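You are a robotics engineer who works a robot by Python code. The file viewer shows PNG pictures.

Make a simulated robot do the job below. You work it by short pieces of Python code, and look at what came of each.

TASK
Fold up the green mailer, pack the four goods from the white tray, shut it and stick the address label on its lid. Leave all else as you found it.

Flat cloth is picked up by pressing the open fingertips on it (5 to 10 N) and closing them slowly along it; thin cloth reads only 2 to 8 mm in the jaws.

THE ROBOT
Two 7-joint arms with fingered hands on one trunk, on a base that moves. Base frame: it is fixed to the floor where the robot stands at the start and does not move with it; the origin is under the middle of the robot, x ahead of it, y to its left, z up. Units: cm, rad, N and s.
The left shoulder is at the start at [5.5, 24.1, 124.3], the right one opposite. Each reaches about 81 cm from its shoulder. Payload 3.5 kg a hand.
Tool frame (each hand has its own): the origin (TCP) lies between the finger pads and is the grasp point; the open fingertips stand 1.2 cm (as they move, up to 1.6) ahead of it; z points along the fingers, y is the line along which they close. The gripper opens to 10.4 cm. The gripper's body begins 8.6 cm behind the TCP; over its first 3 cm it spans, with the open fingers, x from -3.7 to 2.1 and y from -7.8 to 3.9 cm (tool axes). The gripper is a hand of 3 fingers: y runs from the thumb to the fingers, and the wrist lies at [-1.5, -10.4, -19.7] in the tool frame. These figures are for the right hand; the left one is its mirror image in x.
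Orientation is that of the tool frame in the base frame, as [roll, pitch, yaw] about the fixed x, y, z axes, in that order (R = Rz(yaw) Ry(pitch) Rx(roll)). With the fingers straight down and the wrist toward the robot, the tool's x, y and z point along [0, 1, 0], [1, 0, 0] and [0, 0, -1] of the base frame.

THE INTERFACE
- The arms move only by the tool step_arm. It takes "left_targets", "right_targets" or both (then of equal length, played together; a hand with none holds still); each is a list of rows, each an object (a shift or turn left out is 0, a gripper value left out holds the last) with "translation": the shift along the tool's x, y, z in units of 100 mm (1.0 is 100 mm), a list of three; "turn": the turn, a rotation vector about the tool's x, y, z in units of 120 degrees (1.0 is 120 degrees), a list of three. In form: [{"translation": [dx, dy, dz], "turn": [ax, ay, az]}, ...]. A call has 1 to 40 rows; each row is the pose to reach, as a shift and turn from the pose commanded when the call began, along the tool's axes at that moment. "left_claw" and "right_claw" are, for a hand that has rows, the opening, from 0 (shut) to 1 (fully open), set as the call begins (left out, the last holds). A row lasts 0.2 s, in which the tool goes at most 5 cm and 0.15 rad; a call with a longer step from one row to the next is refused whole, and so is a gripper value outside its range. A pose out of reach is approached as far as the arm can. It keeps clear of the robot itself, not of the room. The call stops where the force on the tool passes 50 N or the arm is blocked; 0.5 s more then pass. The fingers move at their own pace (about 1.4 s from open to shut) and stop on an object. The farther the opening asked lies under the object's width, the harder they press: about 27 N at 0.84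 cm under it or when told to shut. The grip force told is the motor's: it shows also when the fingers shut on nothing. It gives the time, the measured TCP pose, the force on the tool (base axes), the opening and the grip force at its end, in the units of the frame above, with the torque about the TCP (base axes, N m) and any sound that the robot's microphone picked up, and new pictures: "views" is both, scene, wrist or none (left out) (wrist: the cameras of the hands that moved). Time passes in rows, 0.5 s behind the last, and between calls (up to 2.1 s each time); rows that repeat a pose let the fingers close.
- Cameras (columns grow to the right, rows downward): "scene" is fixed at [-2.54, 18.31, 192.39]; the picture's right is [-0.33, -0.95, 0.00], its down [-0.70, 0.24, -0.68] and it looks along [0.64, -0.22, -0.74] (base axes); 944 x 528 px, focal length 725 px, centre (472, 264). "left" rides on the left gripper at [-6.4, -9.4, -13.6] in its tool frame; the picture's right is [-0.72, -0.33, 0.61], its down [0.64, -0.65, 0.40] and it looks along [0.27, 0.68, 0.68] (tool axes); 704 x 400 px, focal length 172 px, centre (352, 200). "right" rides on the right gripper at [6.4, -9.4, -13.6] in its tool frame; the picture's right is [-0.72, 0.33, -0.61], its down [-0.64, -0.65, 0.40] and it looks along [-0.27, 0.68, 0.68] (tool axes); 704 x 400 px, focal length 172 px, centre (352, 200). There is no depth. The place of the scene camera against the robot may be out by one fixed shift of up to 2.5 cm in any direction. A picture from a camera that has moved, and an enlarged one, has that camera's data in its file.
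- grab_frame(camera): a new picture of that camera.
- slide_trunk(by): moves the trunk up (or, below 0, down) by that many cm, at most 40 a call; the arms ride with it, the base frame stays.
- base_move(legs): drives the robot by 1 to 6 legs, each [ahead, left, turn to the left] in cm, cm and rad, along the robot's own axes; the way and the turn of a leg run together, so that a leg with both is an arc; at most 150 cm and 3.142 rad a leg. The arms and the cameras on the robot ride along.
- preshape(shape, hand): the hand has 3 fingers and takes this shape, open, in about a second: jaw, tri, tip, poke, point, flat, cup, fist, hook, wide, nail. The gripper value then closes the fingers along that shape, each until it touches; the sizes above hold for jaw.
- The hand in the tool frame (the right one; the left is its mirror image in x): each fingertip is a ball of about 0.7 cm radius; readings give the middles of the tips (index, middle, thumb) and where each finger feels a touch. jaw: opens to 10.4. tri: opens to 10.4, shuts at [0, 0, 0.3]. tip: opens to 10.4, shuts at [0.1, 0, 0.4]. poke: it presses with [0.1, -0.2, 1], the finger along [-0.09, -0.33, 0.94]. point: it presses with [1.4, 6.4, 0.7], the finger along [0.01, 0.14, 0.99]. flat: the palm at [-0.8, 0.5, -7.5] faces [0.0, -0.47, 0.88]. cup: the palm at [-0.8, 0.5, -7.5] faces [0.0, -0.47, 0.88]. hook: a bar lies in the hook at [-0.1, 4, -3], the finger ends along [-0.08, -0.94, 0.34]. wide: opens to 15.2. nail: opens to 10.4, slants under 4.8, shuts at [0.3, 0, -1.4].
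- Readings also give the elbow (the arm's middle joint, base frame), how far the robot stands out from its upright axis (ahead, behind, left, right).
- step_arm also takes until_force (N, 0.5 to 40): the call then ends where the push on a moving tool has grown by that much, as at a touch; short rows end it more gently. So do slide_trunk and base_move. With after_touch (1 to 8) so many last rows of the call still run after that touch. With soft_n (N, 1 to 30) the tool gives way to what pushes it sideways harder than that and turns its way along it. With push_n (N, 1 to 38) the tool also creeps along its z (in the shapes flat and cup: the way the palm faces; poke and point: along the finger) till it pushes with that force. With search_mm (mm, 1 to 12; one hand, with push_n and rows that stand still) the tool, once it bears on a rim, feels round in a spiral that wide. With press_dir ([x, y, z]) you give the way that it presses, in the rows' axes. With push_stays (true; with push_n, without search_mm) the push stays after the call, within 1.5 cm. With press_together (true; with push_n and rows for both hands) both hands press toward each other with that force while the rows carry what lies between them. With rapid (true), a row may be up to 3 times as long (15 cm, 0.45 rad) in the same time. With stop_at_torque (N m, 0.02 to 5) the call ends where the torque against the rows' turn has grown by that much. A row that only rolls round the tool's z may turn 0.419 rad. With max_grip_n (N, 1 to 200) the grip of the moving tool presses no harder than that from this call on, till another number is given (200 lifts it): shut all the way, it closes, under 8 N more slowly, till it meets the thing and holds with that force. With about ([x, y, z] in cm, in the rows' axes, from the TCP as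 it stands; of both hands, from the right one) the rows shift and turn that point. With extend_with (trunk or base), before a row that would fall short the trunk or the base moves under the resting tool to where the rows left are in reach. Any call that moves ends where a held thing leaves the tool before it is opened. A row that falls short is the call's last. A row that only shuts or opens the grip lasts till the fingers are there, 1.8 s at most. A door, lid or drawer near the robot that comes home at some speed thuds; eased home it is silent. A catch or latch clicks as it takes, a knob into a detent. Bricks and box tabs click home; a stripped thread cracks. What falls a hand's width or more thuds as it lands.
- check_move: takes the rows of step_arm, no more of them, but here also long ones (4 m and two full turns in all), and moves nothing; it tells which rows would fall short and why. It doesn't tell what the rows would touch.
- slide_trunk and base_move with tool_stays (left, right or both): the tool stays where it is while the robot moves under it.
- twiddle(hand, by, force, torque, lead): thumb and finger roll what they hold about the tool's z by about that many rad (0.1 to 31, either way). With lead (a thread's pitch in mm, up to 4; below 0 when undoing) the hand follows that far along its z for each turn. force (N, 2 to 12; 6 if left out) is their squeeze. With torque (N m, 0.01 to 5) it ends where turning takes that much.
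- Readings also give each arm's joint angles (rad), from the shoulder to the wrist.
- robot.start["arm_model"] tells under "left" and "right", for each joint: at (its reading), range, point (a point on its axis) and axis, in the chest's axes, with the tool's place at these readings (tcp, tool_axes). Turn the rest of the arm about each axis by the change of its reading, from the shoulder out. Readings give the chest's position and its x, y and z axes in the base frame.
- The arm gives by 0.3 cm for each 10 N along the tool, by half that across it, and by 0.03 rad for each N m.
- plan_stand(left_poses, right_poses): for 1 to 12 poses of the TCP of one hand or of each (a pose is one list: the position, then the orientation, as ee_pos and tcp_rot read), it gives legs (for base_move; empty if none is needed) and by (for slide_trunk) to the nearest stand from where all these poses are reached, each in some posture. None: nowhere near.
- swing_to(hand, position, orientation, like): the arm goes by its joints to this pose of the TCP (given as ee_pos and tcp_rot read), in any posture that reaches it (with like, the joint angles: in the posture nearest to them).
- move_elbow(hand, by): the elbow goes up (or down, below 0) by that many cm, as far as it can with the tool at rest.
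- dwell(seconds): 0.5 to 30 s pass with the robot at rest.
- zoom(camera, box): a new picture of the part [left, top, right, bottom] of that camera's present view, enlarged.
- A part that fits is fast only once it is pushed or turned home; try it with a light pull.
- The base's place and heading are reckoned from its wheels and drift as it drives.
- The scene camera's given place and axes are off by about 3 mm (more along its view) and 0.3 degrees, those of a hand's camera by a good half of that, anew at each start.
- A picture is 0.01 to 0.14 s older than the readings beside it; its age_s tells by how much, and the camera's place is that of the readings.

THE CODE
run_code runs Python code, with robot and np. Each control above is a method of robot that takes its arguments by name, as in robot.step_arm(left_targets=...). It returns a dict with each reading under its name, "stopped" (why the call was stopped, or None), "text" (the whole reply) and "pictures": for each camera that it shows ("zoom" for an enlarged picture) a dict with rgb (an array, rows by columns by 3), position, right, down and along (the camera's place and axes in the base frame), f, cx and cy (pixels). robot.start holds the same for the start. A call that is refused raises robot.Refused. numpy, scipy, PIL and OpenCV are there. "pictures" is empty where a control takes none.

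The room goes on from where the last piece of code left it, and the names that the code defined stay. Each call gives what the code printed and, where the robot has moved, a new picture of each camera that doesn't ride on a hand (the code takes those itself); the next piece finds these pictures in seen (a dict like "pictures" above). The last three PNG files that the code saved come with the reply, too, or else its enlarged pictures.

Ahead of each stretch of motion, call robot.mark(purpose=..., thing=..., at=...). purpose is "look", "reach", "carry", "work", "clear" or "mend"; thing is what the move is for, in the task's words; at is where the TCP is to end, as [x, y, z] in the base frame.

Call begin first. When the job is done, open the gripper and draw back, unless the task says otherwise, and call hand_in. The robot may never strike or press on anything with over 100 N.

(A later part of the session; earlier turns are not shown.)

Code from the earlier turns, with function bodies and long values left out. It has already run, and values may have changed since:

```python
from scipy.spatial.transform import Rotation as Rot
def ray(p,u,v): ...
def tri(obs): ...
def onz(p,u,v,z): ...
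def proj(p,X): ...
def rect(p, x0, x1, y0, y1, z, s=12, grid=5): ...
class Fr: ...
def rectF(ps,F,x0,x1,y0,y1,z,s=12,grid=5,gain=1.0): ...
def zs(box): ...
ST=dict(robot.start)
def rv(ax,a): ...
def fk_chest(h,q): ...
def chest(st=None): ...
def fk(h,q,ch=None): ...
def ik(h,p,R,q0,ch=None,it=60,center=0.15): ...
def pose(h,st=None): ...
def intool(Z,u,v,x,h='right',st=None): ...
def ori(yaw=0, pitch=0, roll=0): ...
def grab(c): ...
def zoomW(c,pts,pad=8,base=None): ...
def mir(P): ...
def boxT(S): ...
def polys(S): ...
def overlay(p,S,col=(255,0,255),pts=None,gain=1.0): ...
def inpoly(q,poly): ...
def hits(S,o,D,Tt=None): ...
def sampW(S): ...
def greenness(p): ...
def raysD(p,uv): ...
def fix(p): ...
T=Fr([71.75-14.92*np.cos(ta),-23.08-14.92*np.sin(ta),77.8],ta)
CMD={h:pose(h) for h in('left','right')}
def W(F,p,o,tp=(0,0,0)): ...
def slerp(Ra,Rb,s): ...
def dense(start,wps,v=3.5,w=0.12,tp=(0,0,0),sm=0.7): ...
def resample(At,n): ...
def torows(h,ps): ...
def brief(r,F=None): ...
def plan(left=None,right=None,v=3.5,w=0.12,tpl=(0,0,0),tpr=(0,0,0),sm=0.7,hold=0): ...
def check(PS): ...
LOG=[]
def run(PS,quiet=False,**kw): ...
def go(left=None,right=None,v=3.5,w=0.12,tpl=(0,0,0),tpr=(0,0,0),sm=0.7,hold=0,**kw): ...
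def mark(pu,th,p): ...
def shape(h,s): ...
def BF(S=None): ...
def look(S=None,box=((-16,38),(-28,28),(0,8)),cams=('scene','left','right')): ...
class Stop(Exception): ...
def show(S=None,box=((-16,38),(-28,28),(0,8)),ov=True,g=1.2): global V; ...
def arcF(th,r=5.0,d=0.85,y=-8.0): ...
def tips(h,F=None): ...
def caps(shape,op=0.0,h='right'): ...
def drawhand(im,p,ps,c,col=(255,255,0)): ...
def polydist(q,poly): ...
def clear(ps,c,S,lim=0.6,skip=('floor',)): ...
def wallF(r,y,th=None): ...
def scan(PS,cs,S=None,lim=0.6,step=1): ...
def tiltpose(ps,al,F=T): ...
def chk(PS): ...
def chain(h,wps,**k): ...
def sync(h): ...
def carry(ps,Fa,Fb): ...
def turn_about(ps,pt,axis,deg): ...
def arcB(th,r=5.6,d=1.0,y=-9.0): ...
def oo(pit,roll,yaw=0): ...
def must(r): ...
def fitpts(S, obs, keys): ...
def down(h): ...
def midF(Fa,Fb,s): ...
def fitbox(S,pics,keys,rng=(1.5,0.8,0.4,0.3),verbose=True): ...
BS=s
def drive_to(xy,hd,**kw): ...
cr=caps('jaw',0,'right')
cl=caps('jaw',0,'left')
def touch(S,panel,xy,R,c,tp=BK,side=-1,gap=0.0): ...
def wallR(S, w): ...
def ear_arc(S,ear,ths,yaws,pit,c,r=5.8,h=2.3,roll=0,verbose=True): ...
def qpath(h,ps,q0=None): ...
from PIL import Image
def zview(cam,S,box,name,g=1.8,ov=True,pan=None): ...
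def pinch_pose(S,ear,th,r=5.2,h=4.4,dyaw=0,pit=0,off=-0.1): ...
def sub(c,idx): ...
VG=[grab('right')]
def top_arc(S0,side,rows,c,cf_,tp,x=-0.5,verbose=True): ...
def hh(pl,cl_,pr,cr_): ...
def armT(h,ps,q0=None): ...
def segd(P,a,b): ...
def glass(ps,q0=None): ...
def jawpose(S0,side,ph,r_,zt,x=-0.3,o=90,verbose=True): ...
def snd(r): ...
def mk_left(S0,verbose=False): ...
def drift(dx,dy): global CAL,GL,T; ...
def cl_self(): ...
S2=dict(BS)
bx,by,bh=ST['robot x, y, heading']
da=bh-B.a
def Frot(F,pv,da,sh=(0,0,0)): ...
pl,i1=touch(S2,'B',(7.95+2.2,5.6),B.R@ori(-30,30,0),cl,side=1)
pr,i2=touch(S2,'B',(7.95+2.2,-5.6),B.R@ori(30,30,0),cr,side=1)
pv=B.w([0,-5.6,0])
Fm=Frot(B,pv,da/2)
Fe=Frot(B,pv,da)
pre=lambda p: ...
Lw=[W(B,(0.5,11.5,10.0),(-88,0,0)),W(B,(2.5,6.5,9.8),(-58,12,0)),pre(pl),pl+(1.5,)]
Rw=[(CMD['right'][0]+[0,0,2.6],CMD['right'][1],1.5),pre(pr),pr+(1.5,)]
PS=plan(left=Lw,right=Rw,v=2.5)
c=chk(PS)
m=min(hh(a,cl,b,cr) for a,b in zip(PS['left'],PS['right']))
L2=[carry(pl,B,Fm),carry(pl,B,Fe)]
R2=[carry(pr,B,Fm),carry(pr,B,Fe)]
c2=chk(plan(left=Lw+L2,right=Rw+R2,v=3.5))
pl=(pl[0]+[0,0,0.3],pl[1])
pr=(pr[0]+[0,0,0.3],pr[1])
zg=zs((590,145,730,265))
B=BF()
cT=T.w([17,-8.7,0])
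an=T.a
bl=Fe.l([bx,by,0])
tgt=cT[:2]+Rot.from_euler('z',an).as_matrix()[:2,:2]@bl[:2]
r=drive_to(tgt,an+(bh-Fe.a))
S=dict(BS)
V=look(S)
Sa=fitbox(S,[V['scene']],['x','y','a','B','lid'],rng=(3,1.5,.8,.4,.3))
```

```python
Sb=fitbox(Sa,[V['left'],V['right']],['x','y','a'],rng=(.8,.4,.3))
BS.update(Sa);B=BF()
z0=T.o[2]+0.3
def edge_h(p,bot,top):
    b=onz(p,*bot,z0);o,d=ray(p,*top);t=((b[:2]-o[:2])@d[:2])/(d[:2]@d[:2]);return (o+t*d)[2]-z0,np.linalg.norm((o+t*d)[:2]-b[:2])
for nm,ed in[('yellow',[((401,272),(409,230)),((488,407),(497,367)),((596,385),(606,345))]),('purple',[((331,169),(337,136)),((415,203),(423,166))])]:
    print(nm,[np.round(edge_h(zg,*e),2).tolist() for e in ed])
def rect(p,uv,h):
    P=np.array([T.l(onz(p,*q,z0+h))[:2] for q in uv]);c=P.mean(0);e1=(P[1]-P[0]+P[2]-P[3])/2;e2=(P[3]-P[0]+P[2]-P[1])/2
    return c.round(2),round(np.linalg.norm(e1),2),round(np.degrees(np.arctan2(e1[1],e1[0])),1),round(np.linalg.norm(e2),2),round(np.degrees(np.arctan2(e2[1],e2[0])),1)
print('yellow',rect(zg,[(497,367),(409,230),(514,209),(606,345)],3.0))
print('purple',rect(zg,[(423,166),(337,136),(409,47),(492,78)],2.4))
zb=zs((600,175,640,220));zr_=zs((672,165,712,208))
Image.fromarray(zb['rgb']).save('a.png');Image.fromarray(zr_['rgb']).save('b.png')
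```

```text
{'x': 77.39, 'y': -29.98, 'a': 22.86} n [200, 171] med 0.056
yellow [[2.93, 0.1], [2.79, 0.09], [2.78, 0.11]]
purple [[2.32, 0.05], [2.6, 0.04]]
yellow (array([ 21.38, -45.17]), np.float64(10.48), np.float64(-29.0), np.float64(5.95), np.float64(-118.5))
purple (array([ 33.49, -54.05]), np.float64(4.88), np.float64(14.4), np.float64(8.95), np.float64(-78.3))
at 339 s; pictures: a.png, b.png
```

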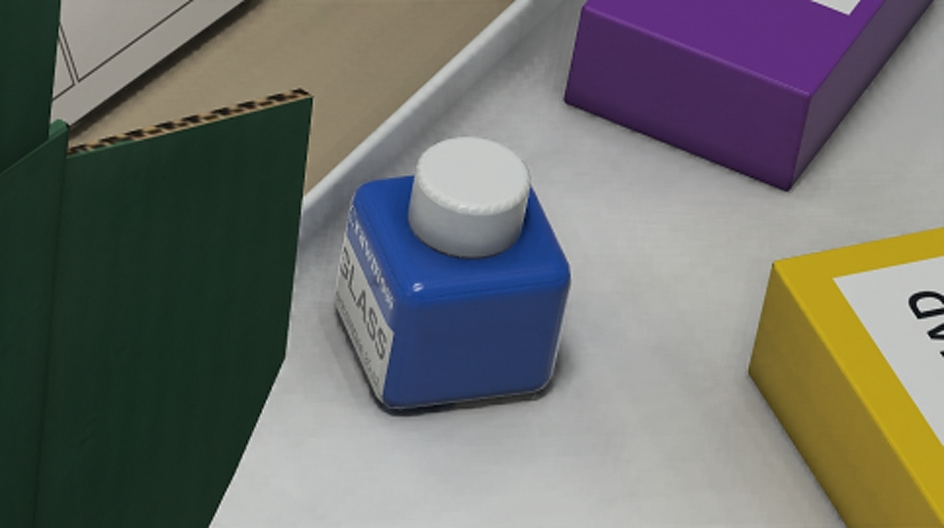

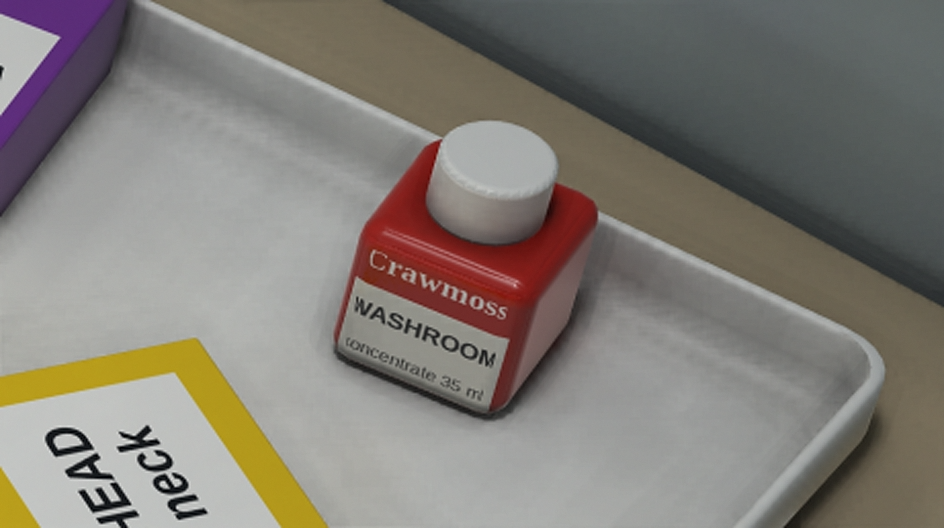

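```python
hb=3.3
print('blue',rect(zb,[(398,303),(352,182),(523,163),(574,272)],hb),T.l(onz(zb,472,172,T.o[2]+4.87)).round(2),[np.round(edge_h(zb,*e),2).tolist() for e in[((383,413),(398,303))]])
print('red',rect(zr_,[(530,300),(360,238),(438,135),(603,200)],hb),T.l(onz(zr_,499,156,T.o[2]+4.87)).round(2),[np.round(edge_h(zr_,*e),2).tolist() for e in[((497,420),(530,300))]])
print('yellow',rect(zg,[(497,367),(409,230),(514,209),(606,345)],2.83))
print('purple',rect(zg,[(423,166),(337,136),(409,47),(492,78)],2.4))
X,e=tri([(zb,472,172),(VG[0],1208/2,160/2)]);print(T.l(X),e)
for hh_ in(1.3,2.0): print(hh_,[T.l(onz(zg,*p,T.o[2]+hh_)).round(1).tolist() for p in[(505,497),(765,212),(402,50)]])
# card lower edge
print([T.l(onz(zg,*p,T.o[2])).round(1).tolist() for p in[(387,8),(0,272)]])
print([T.l(onz(seen['scene'] if False else fix(seen['scene']),*p,T.o[2]+z)).round(1).tolist() for p,z in[((526,227),0),((641,145),0),((608,30),22),((480,100),22)]])
print(T.l(B.o),np.degrees(B.a-T.a))
```

```text
blue (array([ 31.96, -41.17]), np.float64(3.36), np.float64(-35.8), np.float64(3.54), np.float64(-122.3)) [ 32.11 -41.37   4.87] [[2.88, 0.12]]
red (array([ 22.62, -56.69]), np.float64(3.33), np.float64(12.8), np.float64(3.54), np.float64(-79.0)) [ 22.78 -56.96   4.87] [[3.01, 0.06]]
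yellow (array([ 21.46, -45.35]), np.float64(10.5), np.float64(-29.0), np.float64(5.96), np.float64(-118.5))
purple (array([ 33.49, -54.05]), np.float64(4.88), np.float64(14.4), np.float64(8.95), np.float64(-78.3))
[ 31.96 -40.91   5.16] [np.float64(0.14034480434108865), np.float64(0.14034480434108032)]
1.3 [[13.6, -34.8, 1.3], [16.2, -61.8, 1.3], [37.8, -59.0, 1.3]]
2.0 [[13.3, -34.2, 2.0], [15.9, -61.0, 2.0], [37.3, -58.2, 2.0]]
[[41.5, -62.9, 0.0], [42.1, -30.4, 0.0]]
[[41.9, -21.0, 0.0], [41.9, -63.6, 0.0], [60.7, -69.0, 22.0], [61.5, -25.5, 22.0]]
[17.47 -8.24  0.  ] -1.5519234808246138
at 339 s; pictures: none, as the robot has not moved
```

```python
zw=zs((690,380,800,470));Image.fromarray(np.clip(zw['rgb']*2.5,0,255).astype('uint8')).save('a.png')
zp=zs((622,148,672,196));Image.fromarray(zp['rgb']).save('b.png')
sc=grab('scene')
print([T.l(onz(sc,*p,0)).round(1).tolist() for p in[(730,417),(770,442)]],T.l(onz(sc,794,226,T.o[2])).round(1))
X,e=tri([(zs((590,145,730,250)),92,343),(VG[0],972/2,265/2)]);print('rim corner',T.l(X),e)
```

```text
[[-5.5, -66.7, -78.1], [-18.3, -67.9, -78.1]] [  0.1 -64.7   0. ]
rim corner [ 34.38 -31.92   1.99] [np.float64(0.1924825297892792), np.float64(0.1924825297892798)]
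at 339 s; pictures: a.png, b.png
```

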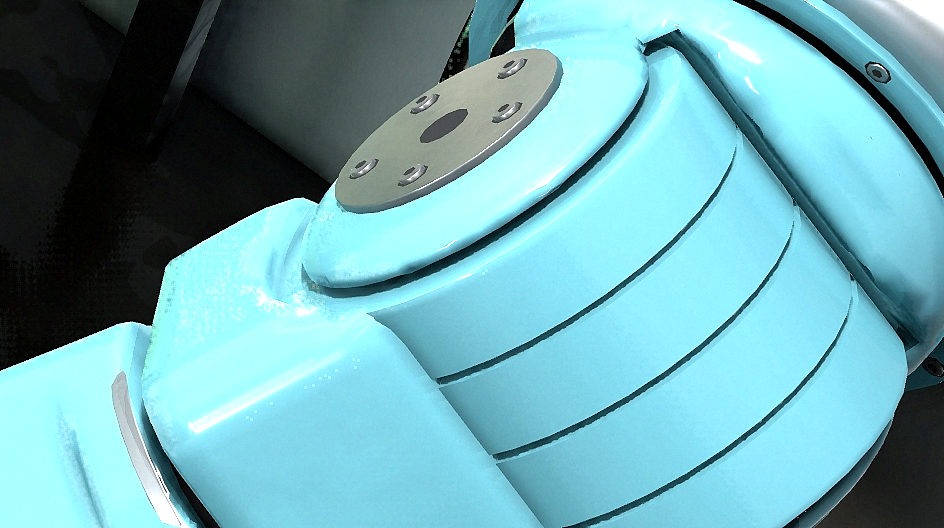

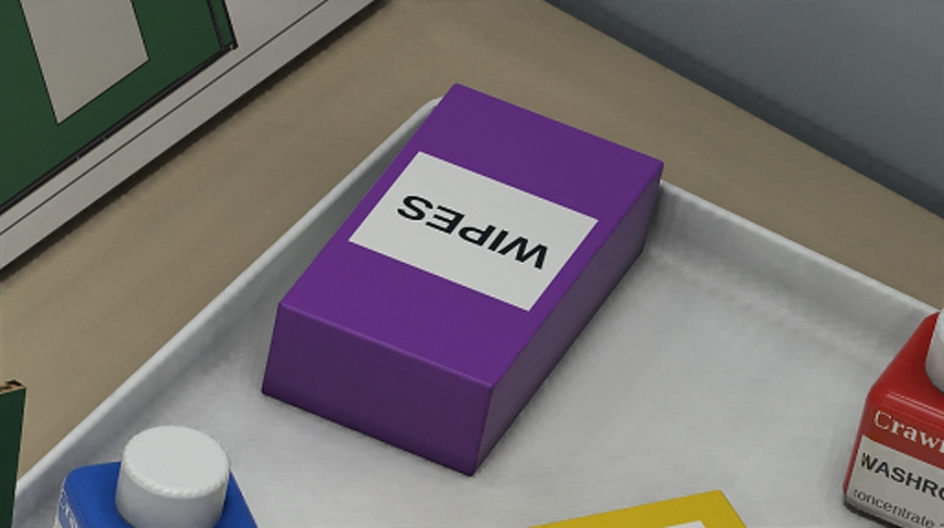

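```python
BS.update(B=84.8,lid=2.0,F=87);B=BF()
G={'yellow':dict(c=np.array([21.46,-45.35]),yaw=61.2,w=5.96,l=10.5,h=2.83),
   'purple':dict(c=np.array([33.49,-54.05]),yaw=13.0,w=4.9,l=8.95,h=2.4),
   'blue':dict(c=np.array([32.05,-41.3]),yaw=56.5,w=3.45,l=3.45,h=3.1),
   'red':dict(c=np.array([22.75,-56.9]),yaw=12.0,w=3.45,l=3.45,h=3.1)}
def gpose(n,z,lean=-14,off=(0,0),pit=0):
    g=G[n];R=Rot.from_euler('z',g['yaw'],degrees=True).as_matrix()[:2,:2]
    return W(T,(*(g['c']+R@np.array(off)),z),(g['yaw'],pit,lean),(-0.1,0.1,0.4))
gy=gpose('yellow',1.75);hy=(gy[0]+[0,0,6.5],gy[1])
def flap_pose(S,side,th,psi,s=10.5,d=4.6,tilt=25):
    sy=1 if side=='l' else -1;S2=dict(S);S2['d'+side]=th;Tt=boxT(S2);Rp,t=Tt['d'+side]
    p=Rp@np.array([15.2+s,sy*(11+d),0])+t
    RL=BF(S).R@Rot.from_euler('y',90-S['B']-S['lid'],degrees=True).as_matrix()
    R=RL@ori(sy*psi,0,-sy*(90-tilt))
    return (p-R@[0,0,0.35],R),S2
fl,_=flap_pose(BS,'l',0,5);sl_=(fl[0]+fl[1]@[0,0,-7],fl[1])
pL,RL=CMD['left'];pR,RR=CMD['right']
Lw=[(pL+B.R@[-1.5,0,1.5],RL,2.0),(B.w([2,7,11.5]),RL),(B.w([3,19,18]),slerp(RL,sl_[1],0.6)),sl_]
Rw=[(pR+B.R@[-1.5,0,1.5],RR,2.0),(B.w([1,-8,12]),RR),(B.w([0,-22,13]),slerp(RR,hy[1],0.6)),hy]
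PS=plan(left=Lw,right=Rw,v=3.5,w=0.13);scan(PS,{'left':cl,'right':cr},BS,0.9);print(chk(PS),len(PS['left']))
print(B.l(sl_[0]))
for a in armT('right',PS['right'][::3]+[gy]): print(a.round(0).tolist())
```

```text
right 0 {'B': (0.5, 8), 'lid': (0.6, 8), 'sr': (0.9, 10), 'ir': (0.9, 10)}
every row is in reach 15
[ 8.79 22.24 20.97]
[[-27.0, -37.0, 34.0], [-14.0, -41.0, 7.0], [7.0, -25.0, 15.0]]
[[-27.0, -37.0, 34.0], [-14.0, -42.0, 7.0], [3.0, -27.0, 22.0]]
[[-27.0, -37.0, 34.0], [-12.0, -50.0, 11.0], [4.0, -34.0, 27.0]]
[[-27.0, -37.0, 34.0], [-13.0, -57.0, 17.0], [7.0, -42.0, 30.0]]
[[-27.0, -37.0, 34.0], [-13.0, -60.0, 20.0], [12.0, -50.0, 29.0]]
[[-27.0, -37.0, 34.0], [-14.0, -59.0, 18.0], [13.0, -53.0, 22.0]]
at 339 s; pictures: scene
```

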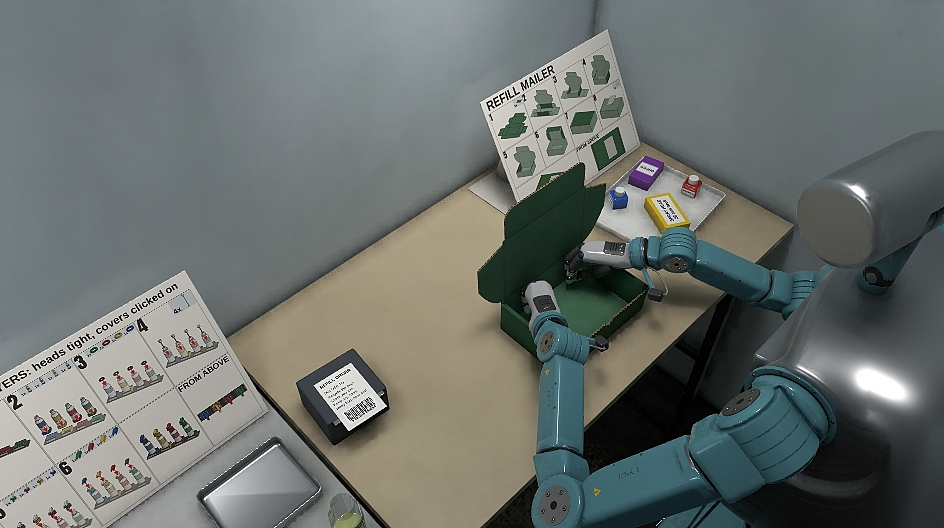

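```python
def swivel(h,q,ch):
    P,Q,pts,axs=fk(h,q,ch);s,e,w=pts[1],pts[3],pts[5];u=(w-s)/np.linalg.norm(w-s);v=e-s-((e-s)@u)*u
    dn=np.array([0,0,-1.])+u[2]*u;dn/=np.linalg.norm(dn);side=np.cross(u,dn)
    return round(np.degrees(np.arctan2(v@side,v@dn))),round(np.linalg.norm(w-s)),round(np.linalg.norm(v)),e
last=None
for l in LOG[-75:]:
    q=l['right_joint angles']
    if last is not None and np.abs(np.array(q)-last).max()<0.15: continue
    last=np.array(q);ch=(np.array(l['chest position']),np.array(l['chest axes']).T)
    sw=swivel('right',q,ch);print(l['t'],np.round(q,2),sw[:3],np.round(sw[3]-l['right_elbow'],1),l['stands out'])
q=np.array(ST['right_joint angles'])
for ps in PS['right'][::3]+[gy]:
    q=ik('right',*ps,q,center=0.02)[0];print(q.round(2),swivel('right',q,chest())[:3])
```

```text
74.9 [ 1.11  0.26 -0.33  0.61  1.34 -1.46 -1.59] (-26, 57, 6) [-0.2  0.1  0. ] [65.9, 24.0, 32.3, 38.6]
81.0 [ 1.04  0.3  -0.35  0.89  1.37 -1.63 -1.52] (-28, 55, 10) [-0.2  0.1  0.2] [64.5, 24.0, 32.4, 38.4]
83.3 [ 0.85  0.36 -0.31  1.16  1.42 -1.62 -1.62] (-29, 52, 13) [-0.  -0.1  0.1] [60.7, 24.0, 32.4, 40.3]
86.1 [ 1.13  0.25 -0.35  0.64  1.33 -1.52 -1.6 ] (-26, 57, 6) [-0.2 -0.1  0.2] [65.7, 24.0, 32.4, 37.1]
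92.5 [ 0.95  0.35 -0.25  0.96  1.28 -1.33 -1.27] (-26, 54, 11) [ 0.2 -0.5  0.1] [68.6, 24.0, 37.0, 40.7]
101.8 [ 0.75  0.38 -0.31  1.4   1.26 -1.32 -1.13] (-30, 48, 16) [ 0.  -0.2 -0.3] [64.6, 24.0, 44.2, 41.2]
120.3 [ 0.44  0.76  0.09  1.45  1.57 -1.43 -1.2 ] (-44, 47, 17) [-0.1  0.1 -0.4] [64.7, 24.0, 44.2, 56.9]
127.9 [ 0.18  0.45 -0.26  2.22  1.1  -1.35 -0.72] (-30, 31, 25) [-0.  -0.1  0.4] [58.7, 24.0, 43.0, 43.3]
132.0 [ 0.42  0.38 -0.34  2.06  0.95 -1.44 -0.58] (-27, 35, 23) [-0.1  0.3  0.2] [58.7, 24.0, 42.8, 41.1]
146.9 [ 0.31  0.46 -0.3   2.09  1.23 -1.4  -0.84] (-32, 34, 24) [-0.  -0.2 -0.2] [58.7, 24.0, 42.9, 43.7]
149.8 [-0.1   0.36  0.11  2.08  1.67 -1.12 -1.34] (-32, 34, 23) [-0.3 -0.1  0.1] [58.7, 24.0, 42.8, 41.1]
152.2 [ 0.5   0.4  -0.13  1.52  1.78 -1.44 -1.44] (-28, 46, 18) [-0.  -0.5 -0.1] [59.0, 24.0, 42.8, 41.8]
155.9 [ 0.62  0.31 -0.42  2.3   0.32 -1.79  0.34] (-25, 29, 25) [-0.1 -0.  -0.1] [59.0, 24.0, 42.9, 38.8]
158.0 [ 0.48  0.33 -0.46  2.26  0.21 -1.63  0.38] (-25, 30, 25) [-0.3 -0.1 -0.1] [59.0, 24.0, 42.9, 39.3]
162.9 [ 0.92  0.4  -0.63  1.68  1.2  -1.51 -0.84] (-40, 43, 20) [ 0.  -0.1 -0. ] [59.0, 24.0, 42.9, 41.8]
165.1 [ 1.26  0.21 -0.98  1.22  1.53 -1.76 -1.59] (-53, 51, 14) [-0.2 -0.2  0.1] [63.2, 24.0, 42.9, 35.8]
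177.2 [ 1.03  0.49 -0.8   1.63  1.34 -1.4  -0.82] (-50, 44, 19) [-0.1  0.1  0. ] [59.0, 24.0, 42.9, 44.0]
184.2 [ 1.04  0.24 -0.37  0.66  1.6  -0.88 -0.14] (-27, 57, 7) [-0.2 -0.1  0.2] [76.9, 24.0, 42.8, 36.7]
188.4 [ 0.74  0.4  -0.42  1.25  1.56 -0.81  0.17] (-36, 50, 15) [-0.  -0.2  0.1] [69.3, 24.0, 42.8, 41.7]
200.6 [ 0.65  0.5  -0.3   1.31  1.74 -0.9  -0.01] (-38, 50, 15) [-0.1  0.  -0. ] [67.1, 24.0, 42.8, 44.5]
204.3 [ 0.3   0.21  0.34  0.96  2.09 -1.47 -2.06] (-16, 54, 11) [-0.1  0.1  0.3] [59.0, 24.0, 42.8, 47.9]
215.9 [ 0.93  0.35 -0.23  1.08  1.82 -1.68 -1.4 ] (-25, 53, 12) [-0.   0.   0.4] [62.5, 24.0, 42.8, 40.3]
218.5 [ 0.99  0.35 -0.45  1.29  1.58 -1.56 -1.17] (-33, 50, 15) [-0.1 -0.   0.2] [62.5, 24.0, 42.8, 40.1]
229.0 [ 0.98  0.25 -0.41  1.09  1.68 -1.56 -1.37] (-28, 53, 13) [ 0.2 -0.3  0. ] [63.9, 24.0, 54.5, 37.0]
230.4 [ 1.03  0.26 -0.53  1.2   1.5  -1.54 -1.22] (-33, 51, 14) [-0.  -0.2  0. ] [63.8, 24.0, 54.5, 37.7]
233.3 [ 1.12  0.24 -0.7   1.23  1.29 -1.57 -1.09] (-39, 51, 14) [-0.  -0.2  0.2] [63.8, 24.0, 54.5, 37.1]
251.5 [ 1.23  0.21 -0.78  1.06  1.4  -1.65 -1.3 ] (-44, 53, 12) [-0.   0.3  0.1] [66.2, 24.0, 56.6, 36.1]
257.5 [ 1.    0.18 -0.77  1.4   1.15 -1.3  -0.72] (-38, 48, 16) [-0.1  0.1  0.1] [59.5, 24.0, 53.7, 34.9]
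332.8 [ 0.64  0.23 -0.55  1.68  0.78 -0.81 -0.36] (-26, 43, 20) [-0.1 -0.2 -0.1] [60.7, 24.0, 43.9, 36.2]
334.9 [ 0.55  0.16 -0.56  1.79  0.2  -0.83  0.14] (-20, 41, 21) [0.3 0.1 0.1] [62.1, 24.0, 48.2, 33.7]
[ 0.55  0.18 -0.58  1.8   0.19 -0.84  0.17] (-22, 41, 21)
[ 0.57  0.23 -0.57  2.09  0.21 -1.11  0.24] (-23, 34, 24)
[ 0.7   0.5  -0.48  2.18  0.63 -1.26  0.09] (-38, 32, 24)
[ 0.79  0.77 -0.43  2.06  1.04 -1.26 -0.22] (-50, 35, 23)
[ 0.85  0.89 -0.45  1.79  1.27 -1.24 -0.62] (-56, 41, 21)
[ 0.78  0.87 -0.5   1.58  1.29 -1.14 -0.87] (-59, 45, 19)
at 339 s; pictures: none, as the robot has not moved
```

```python
def wallgap(r=None):
    r=r or ST;b=T.l([*r['robot x, y, heading'][:2],0])[1];e=T.l(r['right_elbow']);return 'elbow T',e.round(1).tolist(),'gap to wall',round(66.5+b-r['stands out'][3],1)
mark('clear','mailer',PS['right'][5][0])
r=run({h:PS[h][:5] for h in PS},quiet=True); must(r)
mark('reach','yellow spray head box',gy[0])
r=run({h:PS[h][5:11] for h in PS},right_claw=7.6/10.4,left_claw=3.6/10.4,quiet=True); must(r); print(wallgap())
if wallgap()[3]>6:
    r=run({h:PS[h][11:] for h in PS}); must(r); print(wallgap())
zh=zoomW('right',T.w([[x,y,z] for x in(14,38) for y in(-61,-36) for z in(0,5)]))
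def ovgoods(p,name,g=1.0):
    import cv2
    im=np.ascontiguousarray(np.clip(p['rgb']*g,0,255).astype('uint8'))
    for n,g_ in G.items():
        R=Rot.from_euler('z',g_['yaw'],degrees=True).as_matrix()[:2,:2]
        for z in(0.3,0.3+g_['h']):
            C=[T.w([*(g_['c']+R@np.array([a*g_['w']/2,b*g_['l']/2])),z]) for a,b in[(1,1),(1,-1),(-1,-1),(-1,1)]]
            if min((c-p['position'])@p['along'] for c in C)<1: continue
            cv2.polylines(im,[np.round(proj(p,np.array(C))[:,:2]).astype('int32')],True,(0,255,0),1)
    Image.fromarray(im).save(name)
ovgoods(zh,'a.png');ovgoods(grab('right'),'b.png')
```

```text
('elbow T', [-12.8, -57.5, 16.3], 'gap to wall', np.float64(1.6))
at 342 s; pictures: scene, a.png, b.png
```

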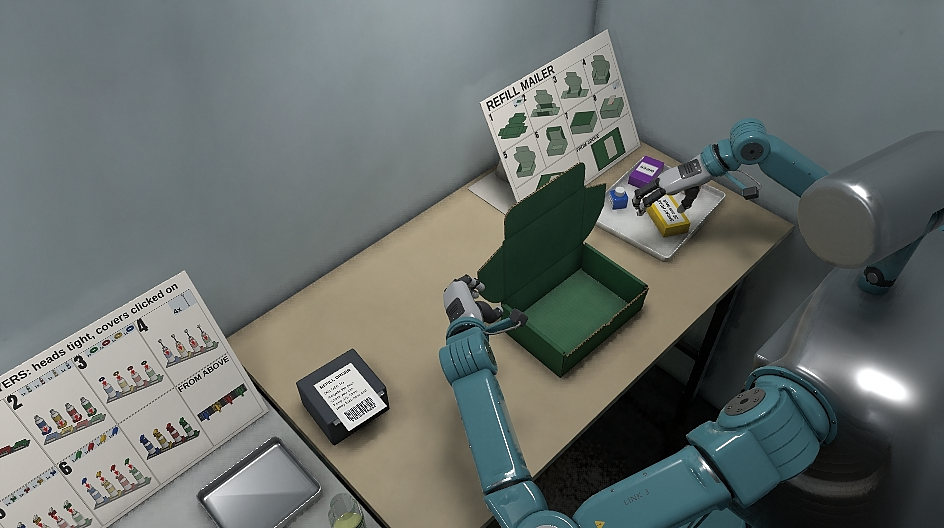

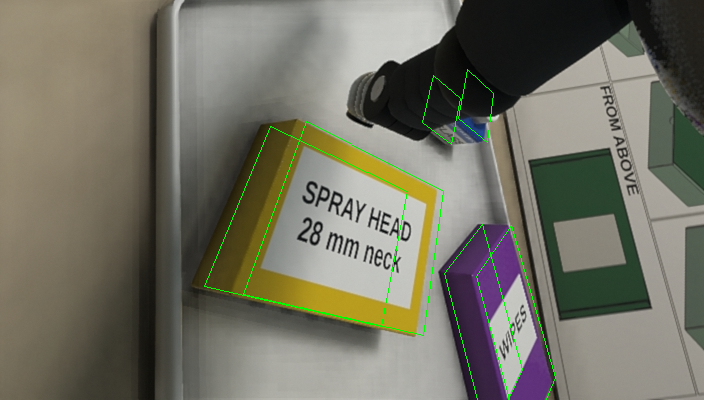

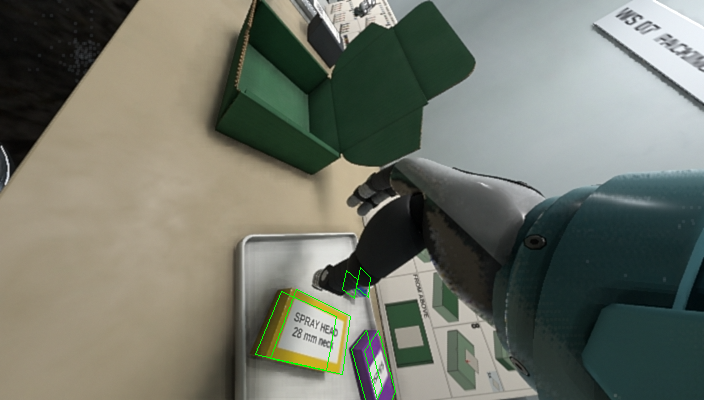

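```python
VG.append(zh)
mark('reach','yellow spray head box (elbow clear of the wall)',CMD['right'][0])
r=robot.move_elbow(hand='right',by=-9);ST.update(r);brief(r);print(wallgap())
q=np.array(ST['right_joint angles'])
rest=[PS['right'][i] for i in range(11,15)]+[gy]
for ps in rest:
    q=ik('right',*ps,q,center=0.02)[0];sw=swivel('right',q,chest());print(q.round(2),sw[:3],T.l(sw[3]).round(1))
```

```text
t 343.7 stopped: None
left tcp [22.24 11.23 18.56] err [ 0.13 -0.04 -0.01] rot 0.004 F [-0.65  0.74 -0.1 ] open 3.58 grip 0.2 q [0.845, 1.122, -0.559, 1.82, 1.628, -0.684, 0.506]
   tips [[24.64, 10.52, 19.26], [24.89, 11.57, 17.89], [19.75, 11.11, 17.84]]
right tcp [ 18.3  -36.12  11.35] err [-0.21 -0.22 -0.  ] rot 0.006 F [-0.27  0.12 -0.5 ] open 7.41 grip 0.0 q [0.677, 0.34, 0.019, 1.983, 0.846, -1.695, -0.641]
   tips [[20.55, -32.19, 11.43], [21.88, -33.2, 11.75], [15.67, -39.85, 10.43]]
  > right hand out of reach, approached as far as the arm can: row 1
('elbow T', [-11.6, -47.4, 10.0], 'gap to wall', np.float64(13.5))
[ 0.7   0.49 -0.05  1.88  0.96 -1.6  -0.68] (-26, 39, 22) [-11.7 -51.   11.9]
[ 0.74  0.6  -0.11  1.78  1.06 -1.54 -0.75] (-33, 41, 21) [-11.9 -53.9  13.9]
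[ 0.78  0.69 -0.18  1.68  1.14 -1.49 -0.84] (-39, 43, 20) [-11.9 -55.8  15.7]
[ 0.81  0.74 -0.24  1.65  1.18 -1.44 -0.85] (-43, 44, 19) [-12.  -56.9  16.8]
[ 0.7   0.73 -0.28  1.58  1.16 -1.29 -0.94] (-46, 45, 18) [-13.7 -56.4  15. ]
at 344 s; pictures: scene
```

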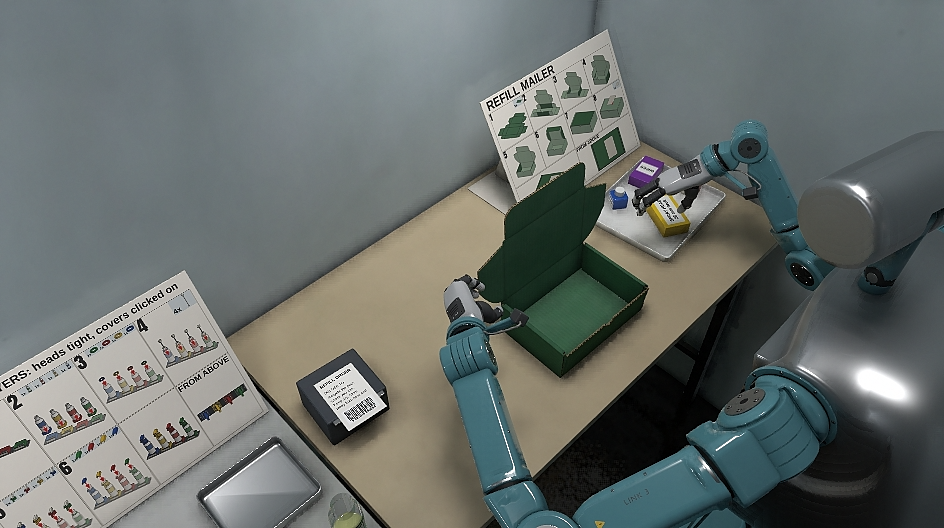

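```python
G['blue']['yaw']=-33.5
TPG=(-0.1,0.1,0.4)
def ppose(c,yaw,z,lean=-14,off=(0,0),pit=0):
    R=Rot.from_euler('z',yaw,degrees=True).as_matrix()[:2,:2]
    return W(B,(*(np.array(c)+R@np.array(off)),z-(B.o[2]-T.o[2])),(yaw,pit,lean),TPG)
def up_(p,d): return (p[0]+[0,0,d],p[1])
def trip(g,p,zc=12.5,xm=-1.5):
    zc_=T.o[2]+zc
    a=(np.r_[g[0][:2],zc_-2.5],g[1]);b=(np.r_[p[0][:2],zc_-1],p[1])
    m=(np.r_[B.w([xm,-17,0])[:2],zc_],slerp(g[1],p[1],0.65))
    return a,m,b
PK={'yellow':(gpose('yellow',1.75),ppose((1.2,5.5),90,1.85)),'purple':(gpose('purple',2.1,off=(0,2.3),lean=-8),ppose((1.2,-6.2),90,2.2,off=(0,2.3),lean=-8)),
    'red':(gpose('red',2.2),ppose((-2.0,-0.6),0,2.3)),'blue':(gpose('blue',2.2),ppose((3.4,-0.6),0,2.3))}
def simtrip(order,shift=(0,0),q0=None):
    cp,cR=chest();ch=(cp+T.R@[shift[0],shift[1],0],cR);q=np.array(ST['right_joint angles']);cur=CMD['right'];prev=None
    for n in order:
        g,p=PK[n];a,m,b=trip(g,p);seq=([prev[2],prev[1]] if prev else [])+[a,g,a,m,b,p];prev=(a,m,b)
        A,tp=dense(cur,seq);ps=resample((A,tp),int(len(A)/10));cur=p;ey=[];er=[];mg=[]
        for P,R in ps:
            q,ep,e2,mm=ik('right',P,R,q,ch,it=25,center=0.02);ey.append(T.l(fk('right',q,ch)[2][3])[1]);er.append(ep);mg.append(q[3])
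        print(shift,n,'elbow y min %.1f'%min(ey),'err %.2f'%max(er),'q4 %.2f..%.2f'%(min(mg),max(mg)))
for sh in[(0,0),(0,7)]: simtrip(['yellow','blue','red','purple'],sh)
```

```text
(0, 0) yellow elbow y min -55.0 err 0.00 q4 1.30..1.94
(0, 0) blue elbow y min -55.7 err 0.00 q4 1.02..1.96
(0, 0) red elbow y min -64.5 err 0.00 q4 1.27..2.09
(0, 0) purple elbow y min -60.1 err 0.00 q4 1.06..2.05
(0, 7) yellow elbow y min -50.3 err 0.00 q4 1.43..1.93
(0, 7) blue elbow y min -52.3 err 0.00 q4 1.03..2.05
(0, 7) red elbow y min -58.2 err 0.00 q4 1.43..2.15
(0, 7) purple elbow y min -55.3 err 0.00 q4 0.82..2.14
at 344 s; pictures: none, as the robot has not moved
```

```python
PK['red']=(gpose('red',2.2,lean=-24),ppose((-2.0,-0.6),0,2.3,lean=-24))
for sh in[(0,8),(1,11)]:
    simtrip(['yellow','blue','red','purple'],sh)
    simtrip(['yellow','red','blue','purple'],sh)
```

```text
(0, 8) yellow elbow y min -49.6 err 0.00 q4 1.40..1.93
(0, 8) blue elbow y min -51.8 err 0.00 q4 1.03..2.07
(0, 8) red elbow y min -57.2 err 0.00 q4 1.52..2.14
(0, 8) purple elbow y min -54.6 err 0.00 q4 0.77..2.12
(0, 8) yellow elbow y min -49.6 err 0.00 q4 1.40..1.93
(0, 8) red elbow y min -56.5 err 0.20 q4 1.51..2.14
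(0, 8) blue elbow y min -47.3 err 0.00 q4 1.04..2.11
(0, 8) purple elbow y min -54.6 err 0.00 q4 0.77..2.07
(1, 11) yellow elbow y min -47.7 err 0.00 q4 1.35..1.95
(1, 11) blue elbow y min -50.5 err 0.00 q4 1.08..2.14
(1, 11) red elbow y min -54.7 err 0.00 q4 1.48..2.20
(1, 11) purple elbow y min -52.8 err 0.00 q4 0.71..2.19
(1, 11) yellow elbow y min -47.7 err 0.00 q4 1.35..1.95
(1, 11) red elbow y min -54.3 err 0.24 q4 1.47..2.20
(1, 11) blue elbow y min -46.7 err 0.00 q4 1.09..2.18
(1, 11) purple elbow y min -52.8 err 0.00 q4 0.71..2.14
at 344 s; pictures: none, as the robot has not moved
```

```python
bx,by,bh=ST['robot x, y, heading']
tgt=np.array([bx,by])+(T.R@[0.3,11,0])[:2]
mark('reach','yellow spray head box (base clear of the wall)',CMD['right'][0])
r=drive_to(tgt,bh,tool_stays='both');print(wallgap())
V=look()
Sa=fitbox(BS,[V['scene']],['x','y','a'],rng=(1.5,.8,.4,.3))
Sb=fitbox(Sa,[V['left'],V['right']],['x','y','a'],rng=(1.5,.8,.4,.3))
zh=zoomW('right',T.w([[x,y,z] for x in(14,38) for y in(-61,-36) for z in(0,5)]))
show(Sb);ovgoods(zh,'c.png')
```

```text
leg [0.15991644237870445, 11.002928098077206, 0.0]
t 346.6 stopped: None
left tcp [22.26 11.22 18.51] err [ 0.15 -0.05 -0.06] rot 0.004 F [-0.64  0.29  0.5 ] open 3.58 grip 0.1 q [0.946, 0.895, -0.679, 1.969, 1.112, -0.768, 0.979]
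   tips [[24.66, 10.51, 19.21], [24.91, 11.56, 17.84], [19.77, 11.1, 17.79]]
right tcp [ 18.31 -36.05  11.47] err [-0.2  -0.14  0.12] rot 0.006 F [-0.96 -0.66  0.4 ] open 7.41 grip 0.1 q [0.663, 0.492, 0.237, 1.813, 1.03, -1.721, -0.862]
   tips [[20.56, -32.12, 11.55], [21.89, -33.12, 11.87], [15.68, -39.78, 10.55]]
[26.27, -46.11, 0.417]
('elbow T', [-12.5, -40.9, 11.8], 'gap to wall', np.float64(17.0))
{'x': 77.31, 'y': -30.06, 'a': 23.12} n [357] med 0.061
{'x': 77.23, 'y': -30.37, 'a': 22.47} n [171, 398] med 0.075
at 347 s; pictures: scene, a.png, b.png, c.png
```

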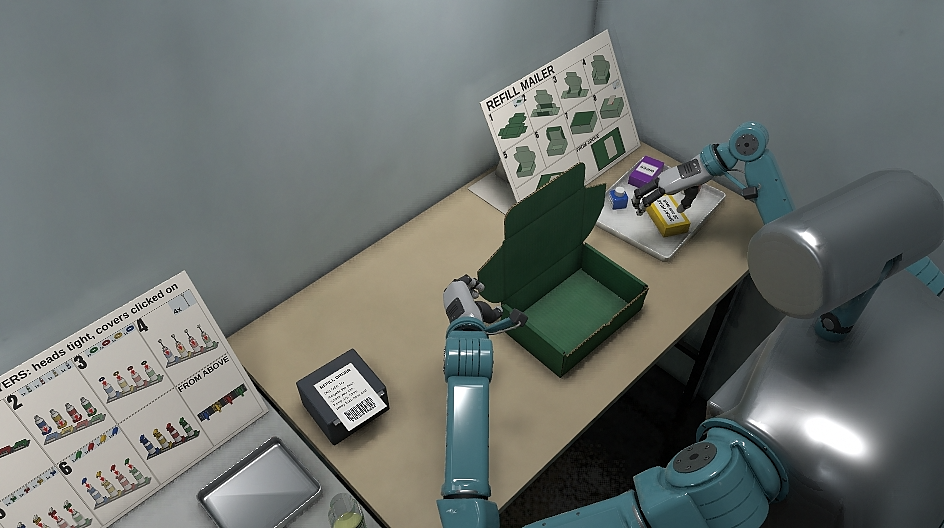

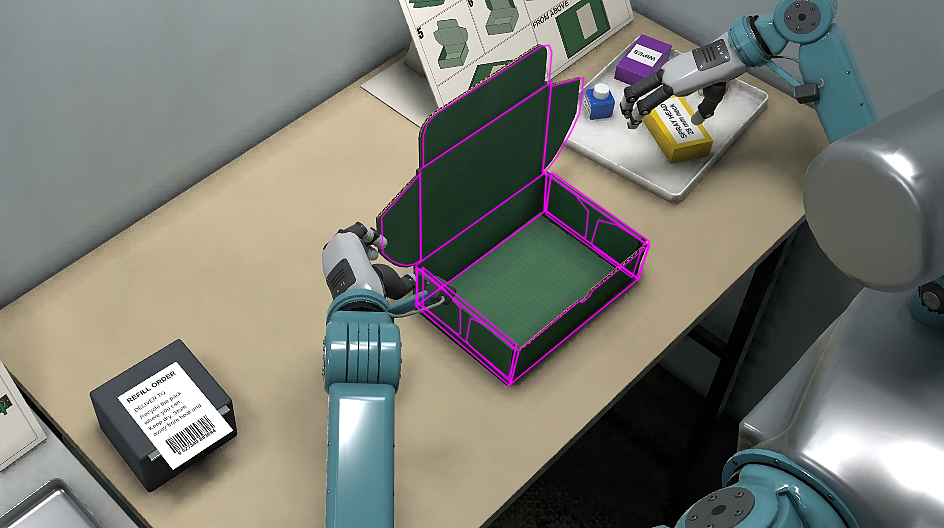

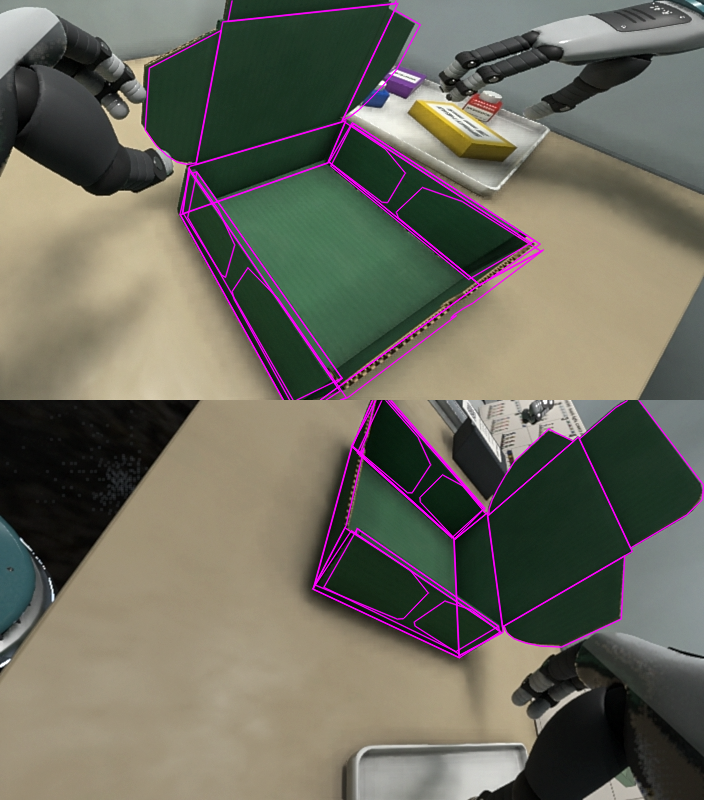

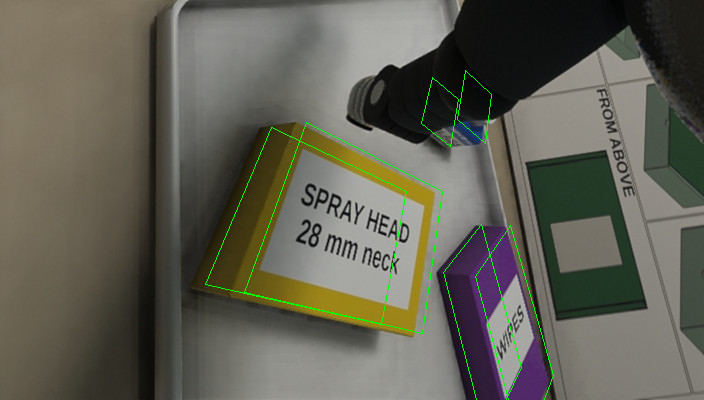

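```python
print('yellow hand',rect(zh,[(232,295),(295,123),(434,188),(414,336)],2.83))
for a,b in[((497,367),(295,123)),((409,230),(434,188)),((514,209),(414,336)),((606,345),(232,295))]:
    X,e=tri([(zg,*a),(zh,*b)]);print(T.l(X).round(2),np.round(e,2),T.l(onz(zg,*a,z0+2.83)).round(2),T.l(onz(zh,*b,z0+2.83)).round(2))
for a,b in[((423,166),(470,277)),((337,136),(508,226))]:
    X,e=tri([(zg,*a),(zh,*b)]);print(T.l(X).round(2),np.round(e,2),T.l(onz(zg,*a,z0+2.4)).round(2),T.l(onz(zh,*b,z0+2.4)).round(2))
print('rim',[T.l(onz(zp,*p,T.o[2]+2.0)).round(2).tolist() for p in[(20,470),(200,313),(430,103)]],[T.l(onz(zp,*p,z0+2.4)).round(2).tolist() for p in[(279,305),(456,84)]])
```

```text
yellow hand (array([ 20.9 , -45.21]), np.float64(5.97), np.float64(62.4), np.float64(10.34), np.float64(-28.4))
[ 18.14 -40.22   2.92] [0.24 0.24] [ 18.3  -40.2    3.13] [ 17.71 -40.16   3.13]
[ 27.34 -45.15   2.98] [0.22 0.22] [ 27.46 -45.26   3.13] [ 26.85 -44.96   3.13]
[ 24.72 -50.77   2.68] [0.17 0.17] [ 24.64 -50.52   3.13] [ 24.04 -50.36   3.13]
[ 15.31 -45.45   2.96] [0.2 0.2] [ 15.44 -45.4    3.13] [ 14.99 -45.34   3.13]
[ 30.3  -50.48   2.35] [0.17 0.17] [ 30.24 -50.33   2.7 ] [ 29.61 -50.13   2.7 ]
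[ 35.06 -49.27   2.44] [0.01 0.01] [ 34.92 -49.01   2.7 ] [ 34.65 -49.13   2.7 ]
rim [[35.87, -41.61, 2.0], [36.37, -48.38, 2.0], [37.25, -57.71, 2.0]] [[34.92, -49.08, 2.7], [36.81, -57.87, 2.7]]
at 347 s; pictures: none, as the robot has not moved
```

```python
G['yellow'].update(c=np.array([21.25,-45.35]),yaw=61.7,h=2.62);G['purple'].update(c=np.array([33.5,-54.2]),h=2.1)
BS.update(x=77.27,y=-30.2,a=22.9);B=BF()
gy=gpose('yellow',1.65);a=up_(gy,4.5)
PS=plan(right=[a,gy+(1.8,)],v=3.0);print(chk(PS))
mark('reach','yellow spray head box',gy[0])
r=run(PS,quiet=True); must(r); print(wallgap(),tips('right',T),r['right_wrist_force'])
r=run({'right':[gy]*2},right_claw=0,max_grip_n=12); must(r)
ovgoods(zoomW('right',T.w([[x,y,z] for x in(14,38) for y in(-61,-36) for z in(0,5)])),'a.png')
```

```text
every row is in reach
('elbow T', [-11.8, -43.5, 14.1], 'gap to wall', np.float64(8.5)) [[ 22.84 -41.33   1.37]
 [ 24.3  -42.12   1.74]
 [ 18.91 -49.58   1.6 ]] [-0.2, -0.4, 0.6]
t 350.4 stopped: None
left tcp [22.26 11.26 18.51] err [-0.    0.04  0.  ] rot 0.004 F [-0.49 -1.32 -0.6 ] open 3.58 grip 0.2 q [0.944, 0.895, -0.679, 1.969, 1.114, -0.768, 0.979]
   tips [[24.66, 10.55, 19.21], [24.91, 11.6, 17.84], [19.76, 11.15, 17.79]]
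right tcp [ 21.07 -45.5    1.9 ] err [ 0.04 -0.15 -0.11] rot 0.005 F [-0.14  0.17  0.4 ] open 5.43 grip 11.5 q [0.723, 0.604, 0.155, 1.299, 1.044, -1.564, -1.358]
   tips [[22.3, -42.29, 1.33], [23.8, -42.98, 1.81], [19.47, -48.61, 1.58]]
  > left_mean force: [-0.33, -0.12, -0.21]
  > right_mean force: [0.18, -0.02, 0.0]
  > right_touch: [[0.6, 2.94, 0.4], [-1.03, 3.02, 0.37], [-0.02, -2.95, 0.26]]
  > right joints allow a turn about the tool's z of: [4.538, -1.745]
at 350 s; pictures: scene, a.png
```

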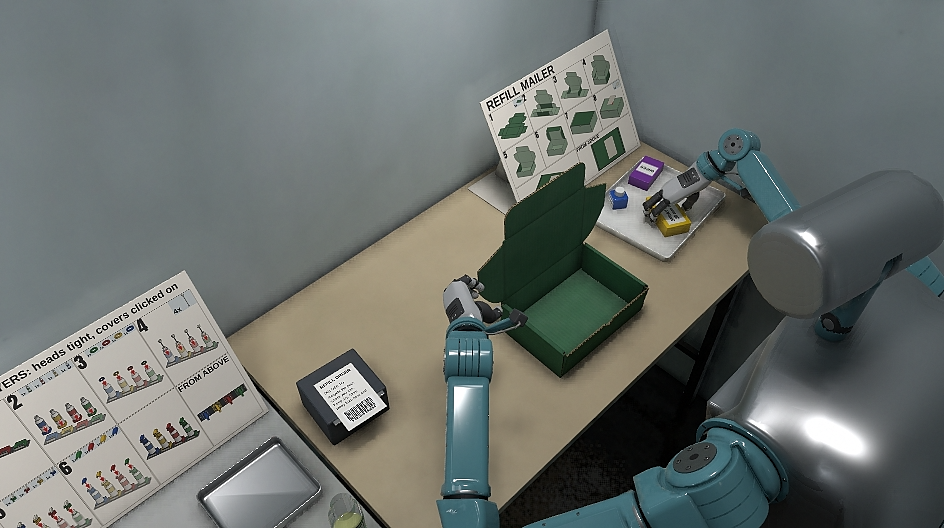

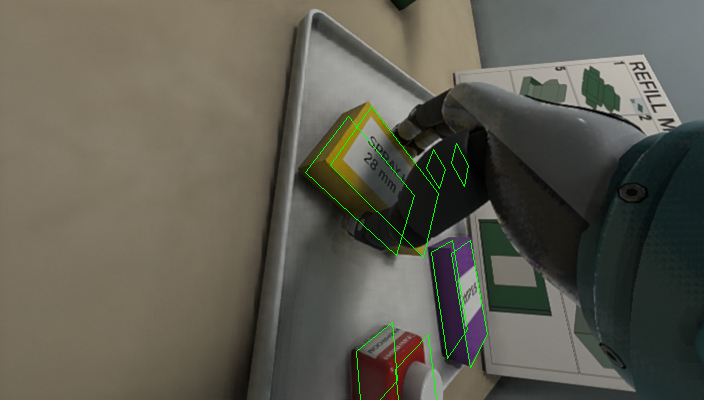

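```python
VG.append(zoomW('right',T.w([[x,y,z] for x in(19,38) for y in(-61,-48) for z in(0,5)])))
def withitem(n,g,c,top=None):
    g_=G[n];R=Rot.from_euler('z',g_['yaw'],degrees=True).as_matrix()[:2,:2]
    P=[T.w([*(g_['c']+R@np.array([a*g_['w']/2,b*g_['l']/2])),z]) for a in(-1,0,1) for b in(-1,-0.5,0,0.5,1) for z in(0.3,top or 0.3+g_['h'])]
    P=(np.array(P)-g[0])@g[1];return (np.vstack([c[0],P]),np.r_[c[1],np.zeros(len(P))],np.r_[c[2],np.full(len(P),99)])
py=ppose((1.2,5.2),90,1.7)
ci=withitem('yellow',gy,caps('jaw',6.0))
a=up_(gy,6.5);m1=(np.r_[B.w([-0.8,-24,0])[:2],T.o[2]+12.0],slerp(gy[1],py[1],0.5));m2=(np.r_[B.w([0.3,-3,0])[:2],T.o[2]+12.0],py[1]);b=up_(py,6.5)
PS=plan(right=[a+(2.5,),m1,m2,b,up_(py,1.0)+(2.2,)],v=3.6);scan(PS,{'right':ci},BS,1.5);c=chk(PS);print(c,clear(py,withitem('yellow',gy,caps('jaw',7.2)),BS,1.5))
assert 'every row' in c
mark('carry','yellow spray head box',py[0])
r=run(PS); must(r)
V=look();show()
```

```text
right 0 {'table': (1.1, 99)}
right 18 {'table': (1.4, 99)}
every row is in reach {'B': (1.4, 99), 'il': (1.3, 7), 'table': (0.3, 99)}
t 355.1 stopped: None
left tcp [22.26 11.27 18.5 ] err [ 0.    0.05 -0.01] rot 0.004 F [-0.72  0.11 -0.2 ] open 3.58 grip 0.0 q [0.946, 0.895, -0.679, 1.969, 1.114, -0.768, 0.979]
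   tips [[24.66, 10.56, 19.2], [24.91, 11.61, 17.83], [19.77, 11.16, 17.78]]
right tcp [18.53 -3.31  3.04] err [ 0.07  0.07 -0.02] rot 0.008 F [-0.51  0.56 -0.7 ] open 5.29 grip 11.8 q [0.939, 0.22, -0.721, 1.59, 0.96, -1.374, -0.81]
   tips [[18.16, 0.1, 2.46], [19.77, 0.06, 2.91], [18.52, -6.81, 2.73]]
  > right_touch: [[0.65, 2.93, 0.39], [-1.1, 2.88, 0.4], [-0.01, -2.96, 0.31]]
  > right joints allow a turn about the tool's z of: [1.745, -2.443]
at 355 s; pictures: scene, a.png, b.png
```

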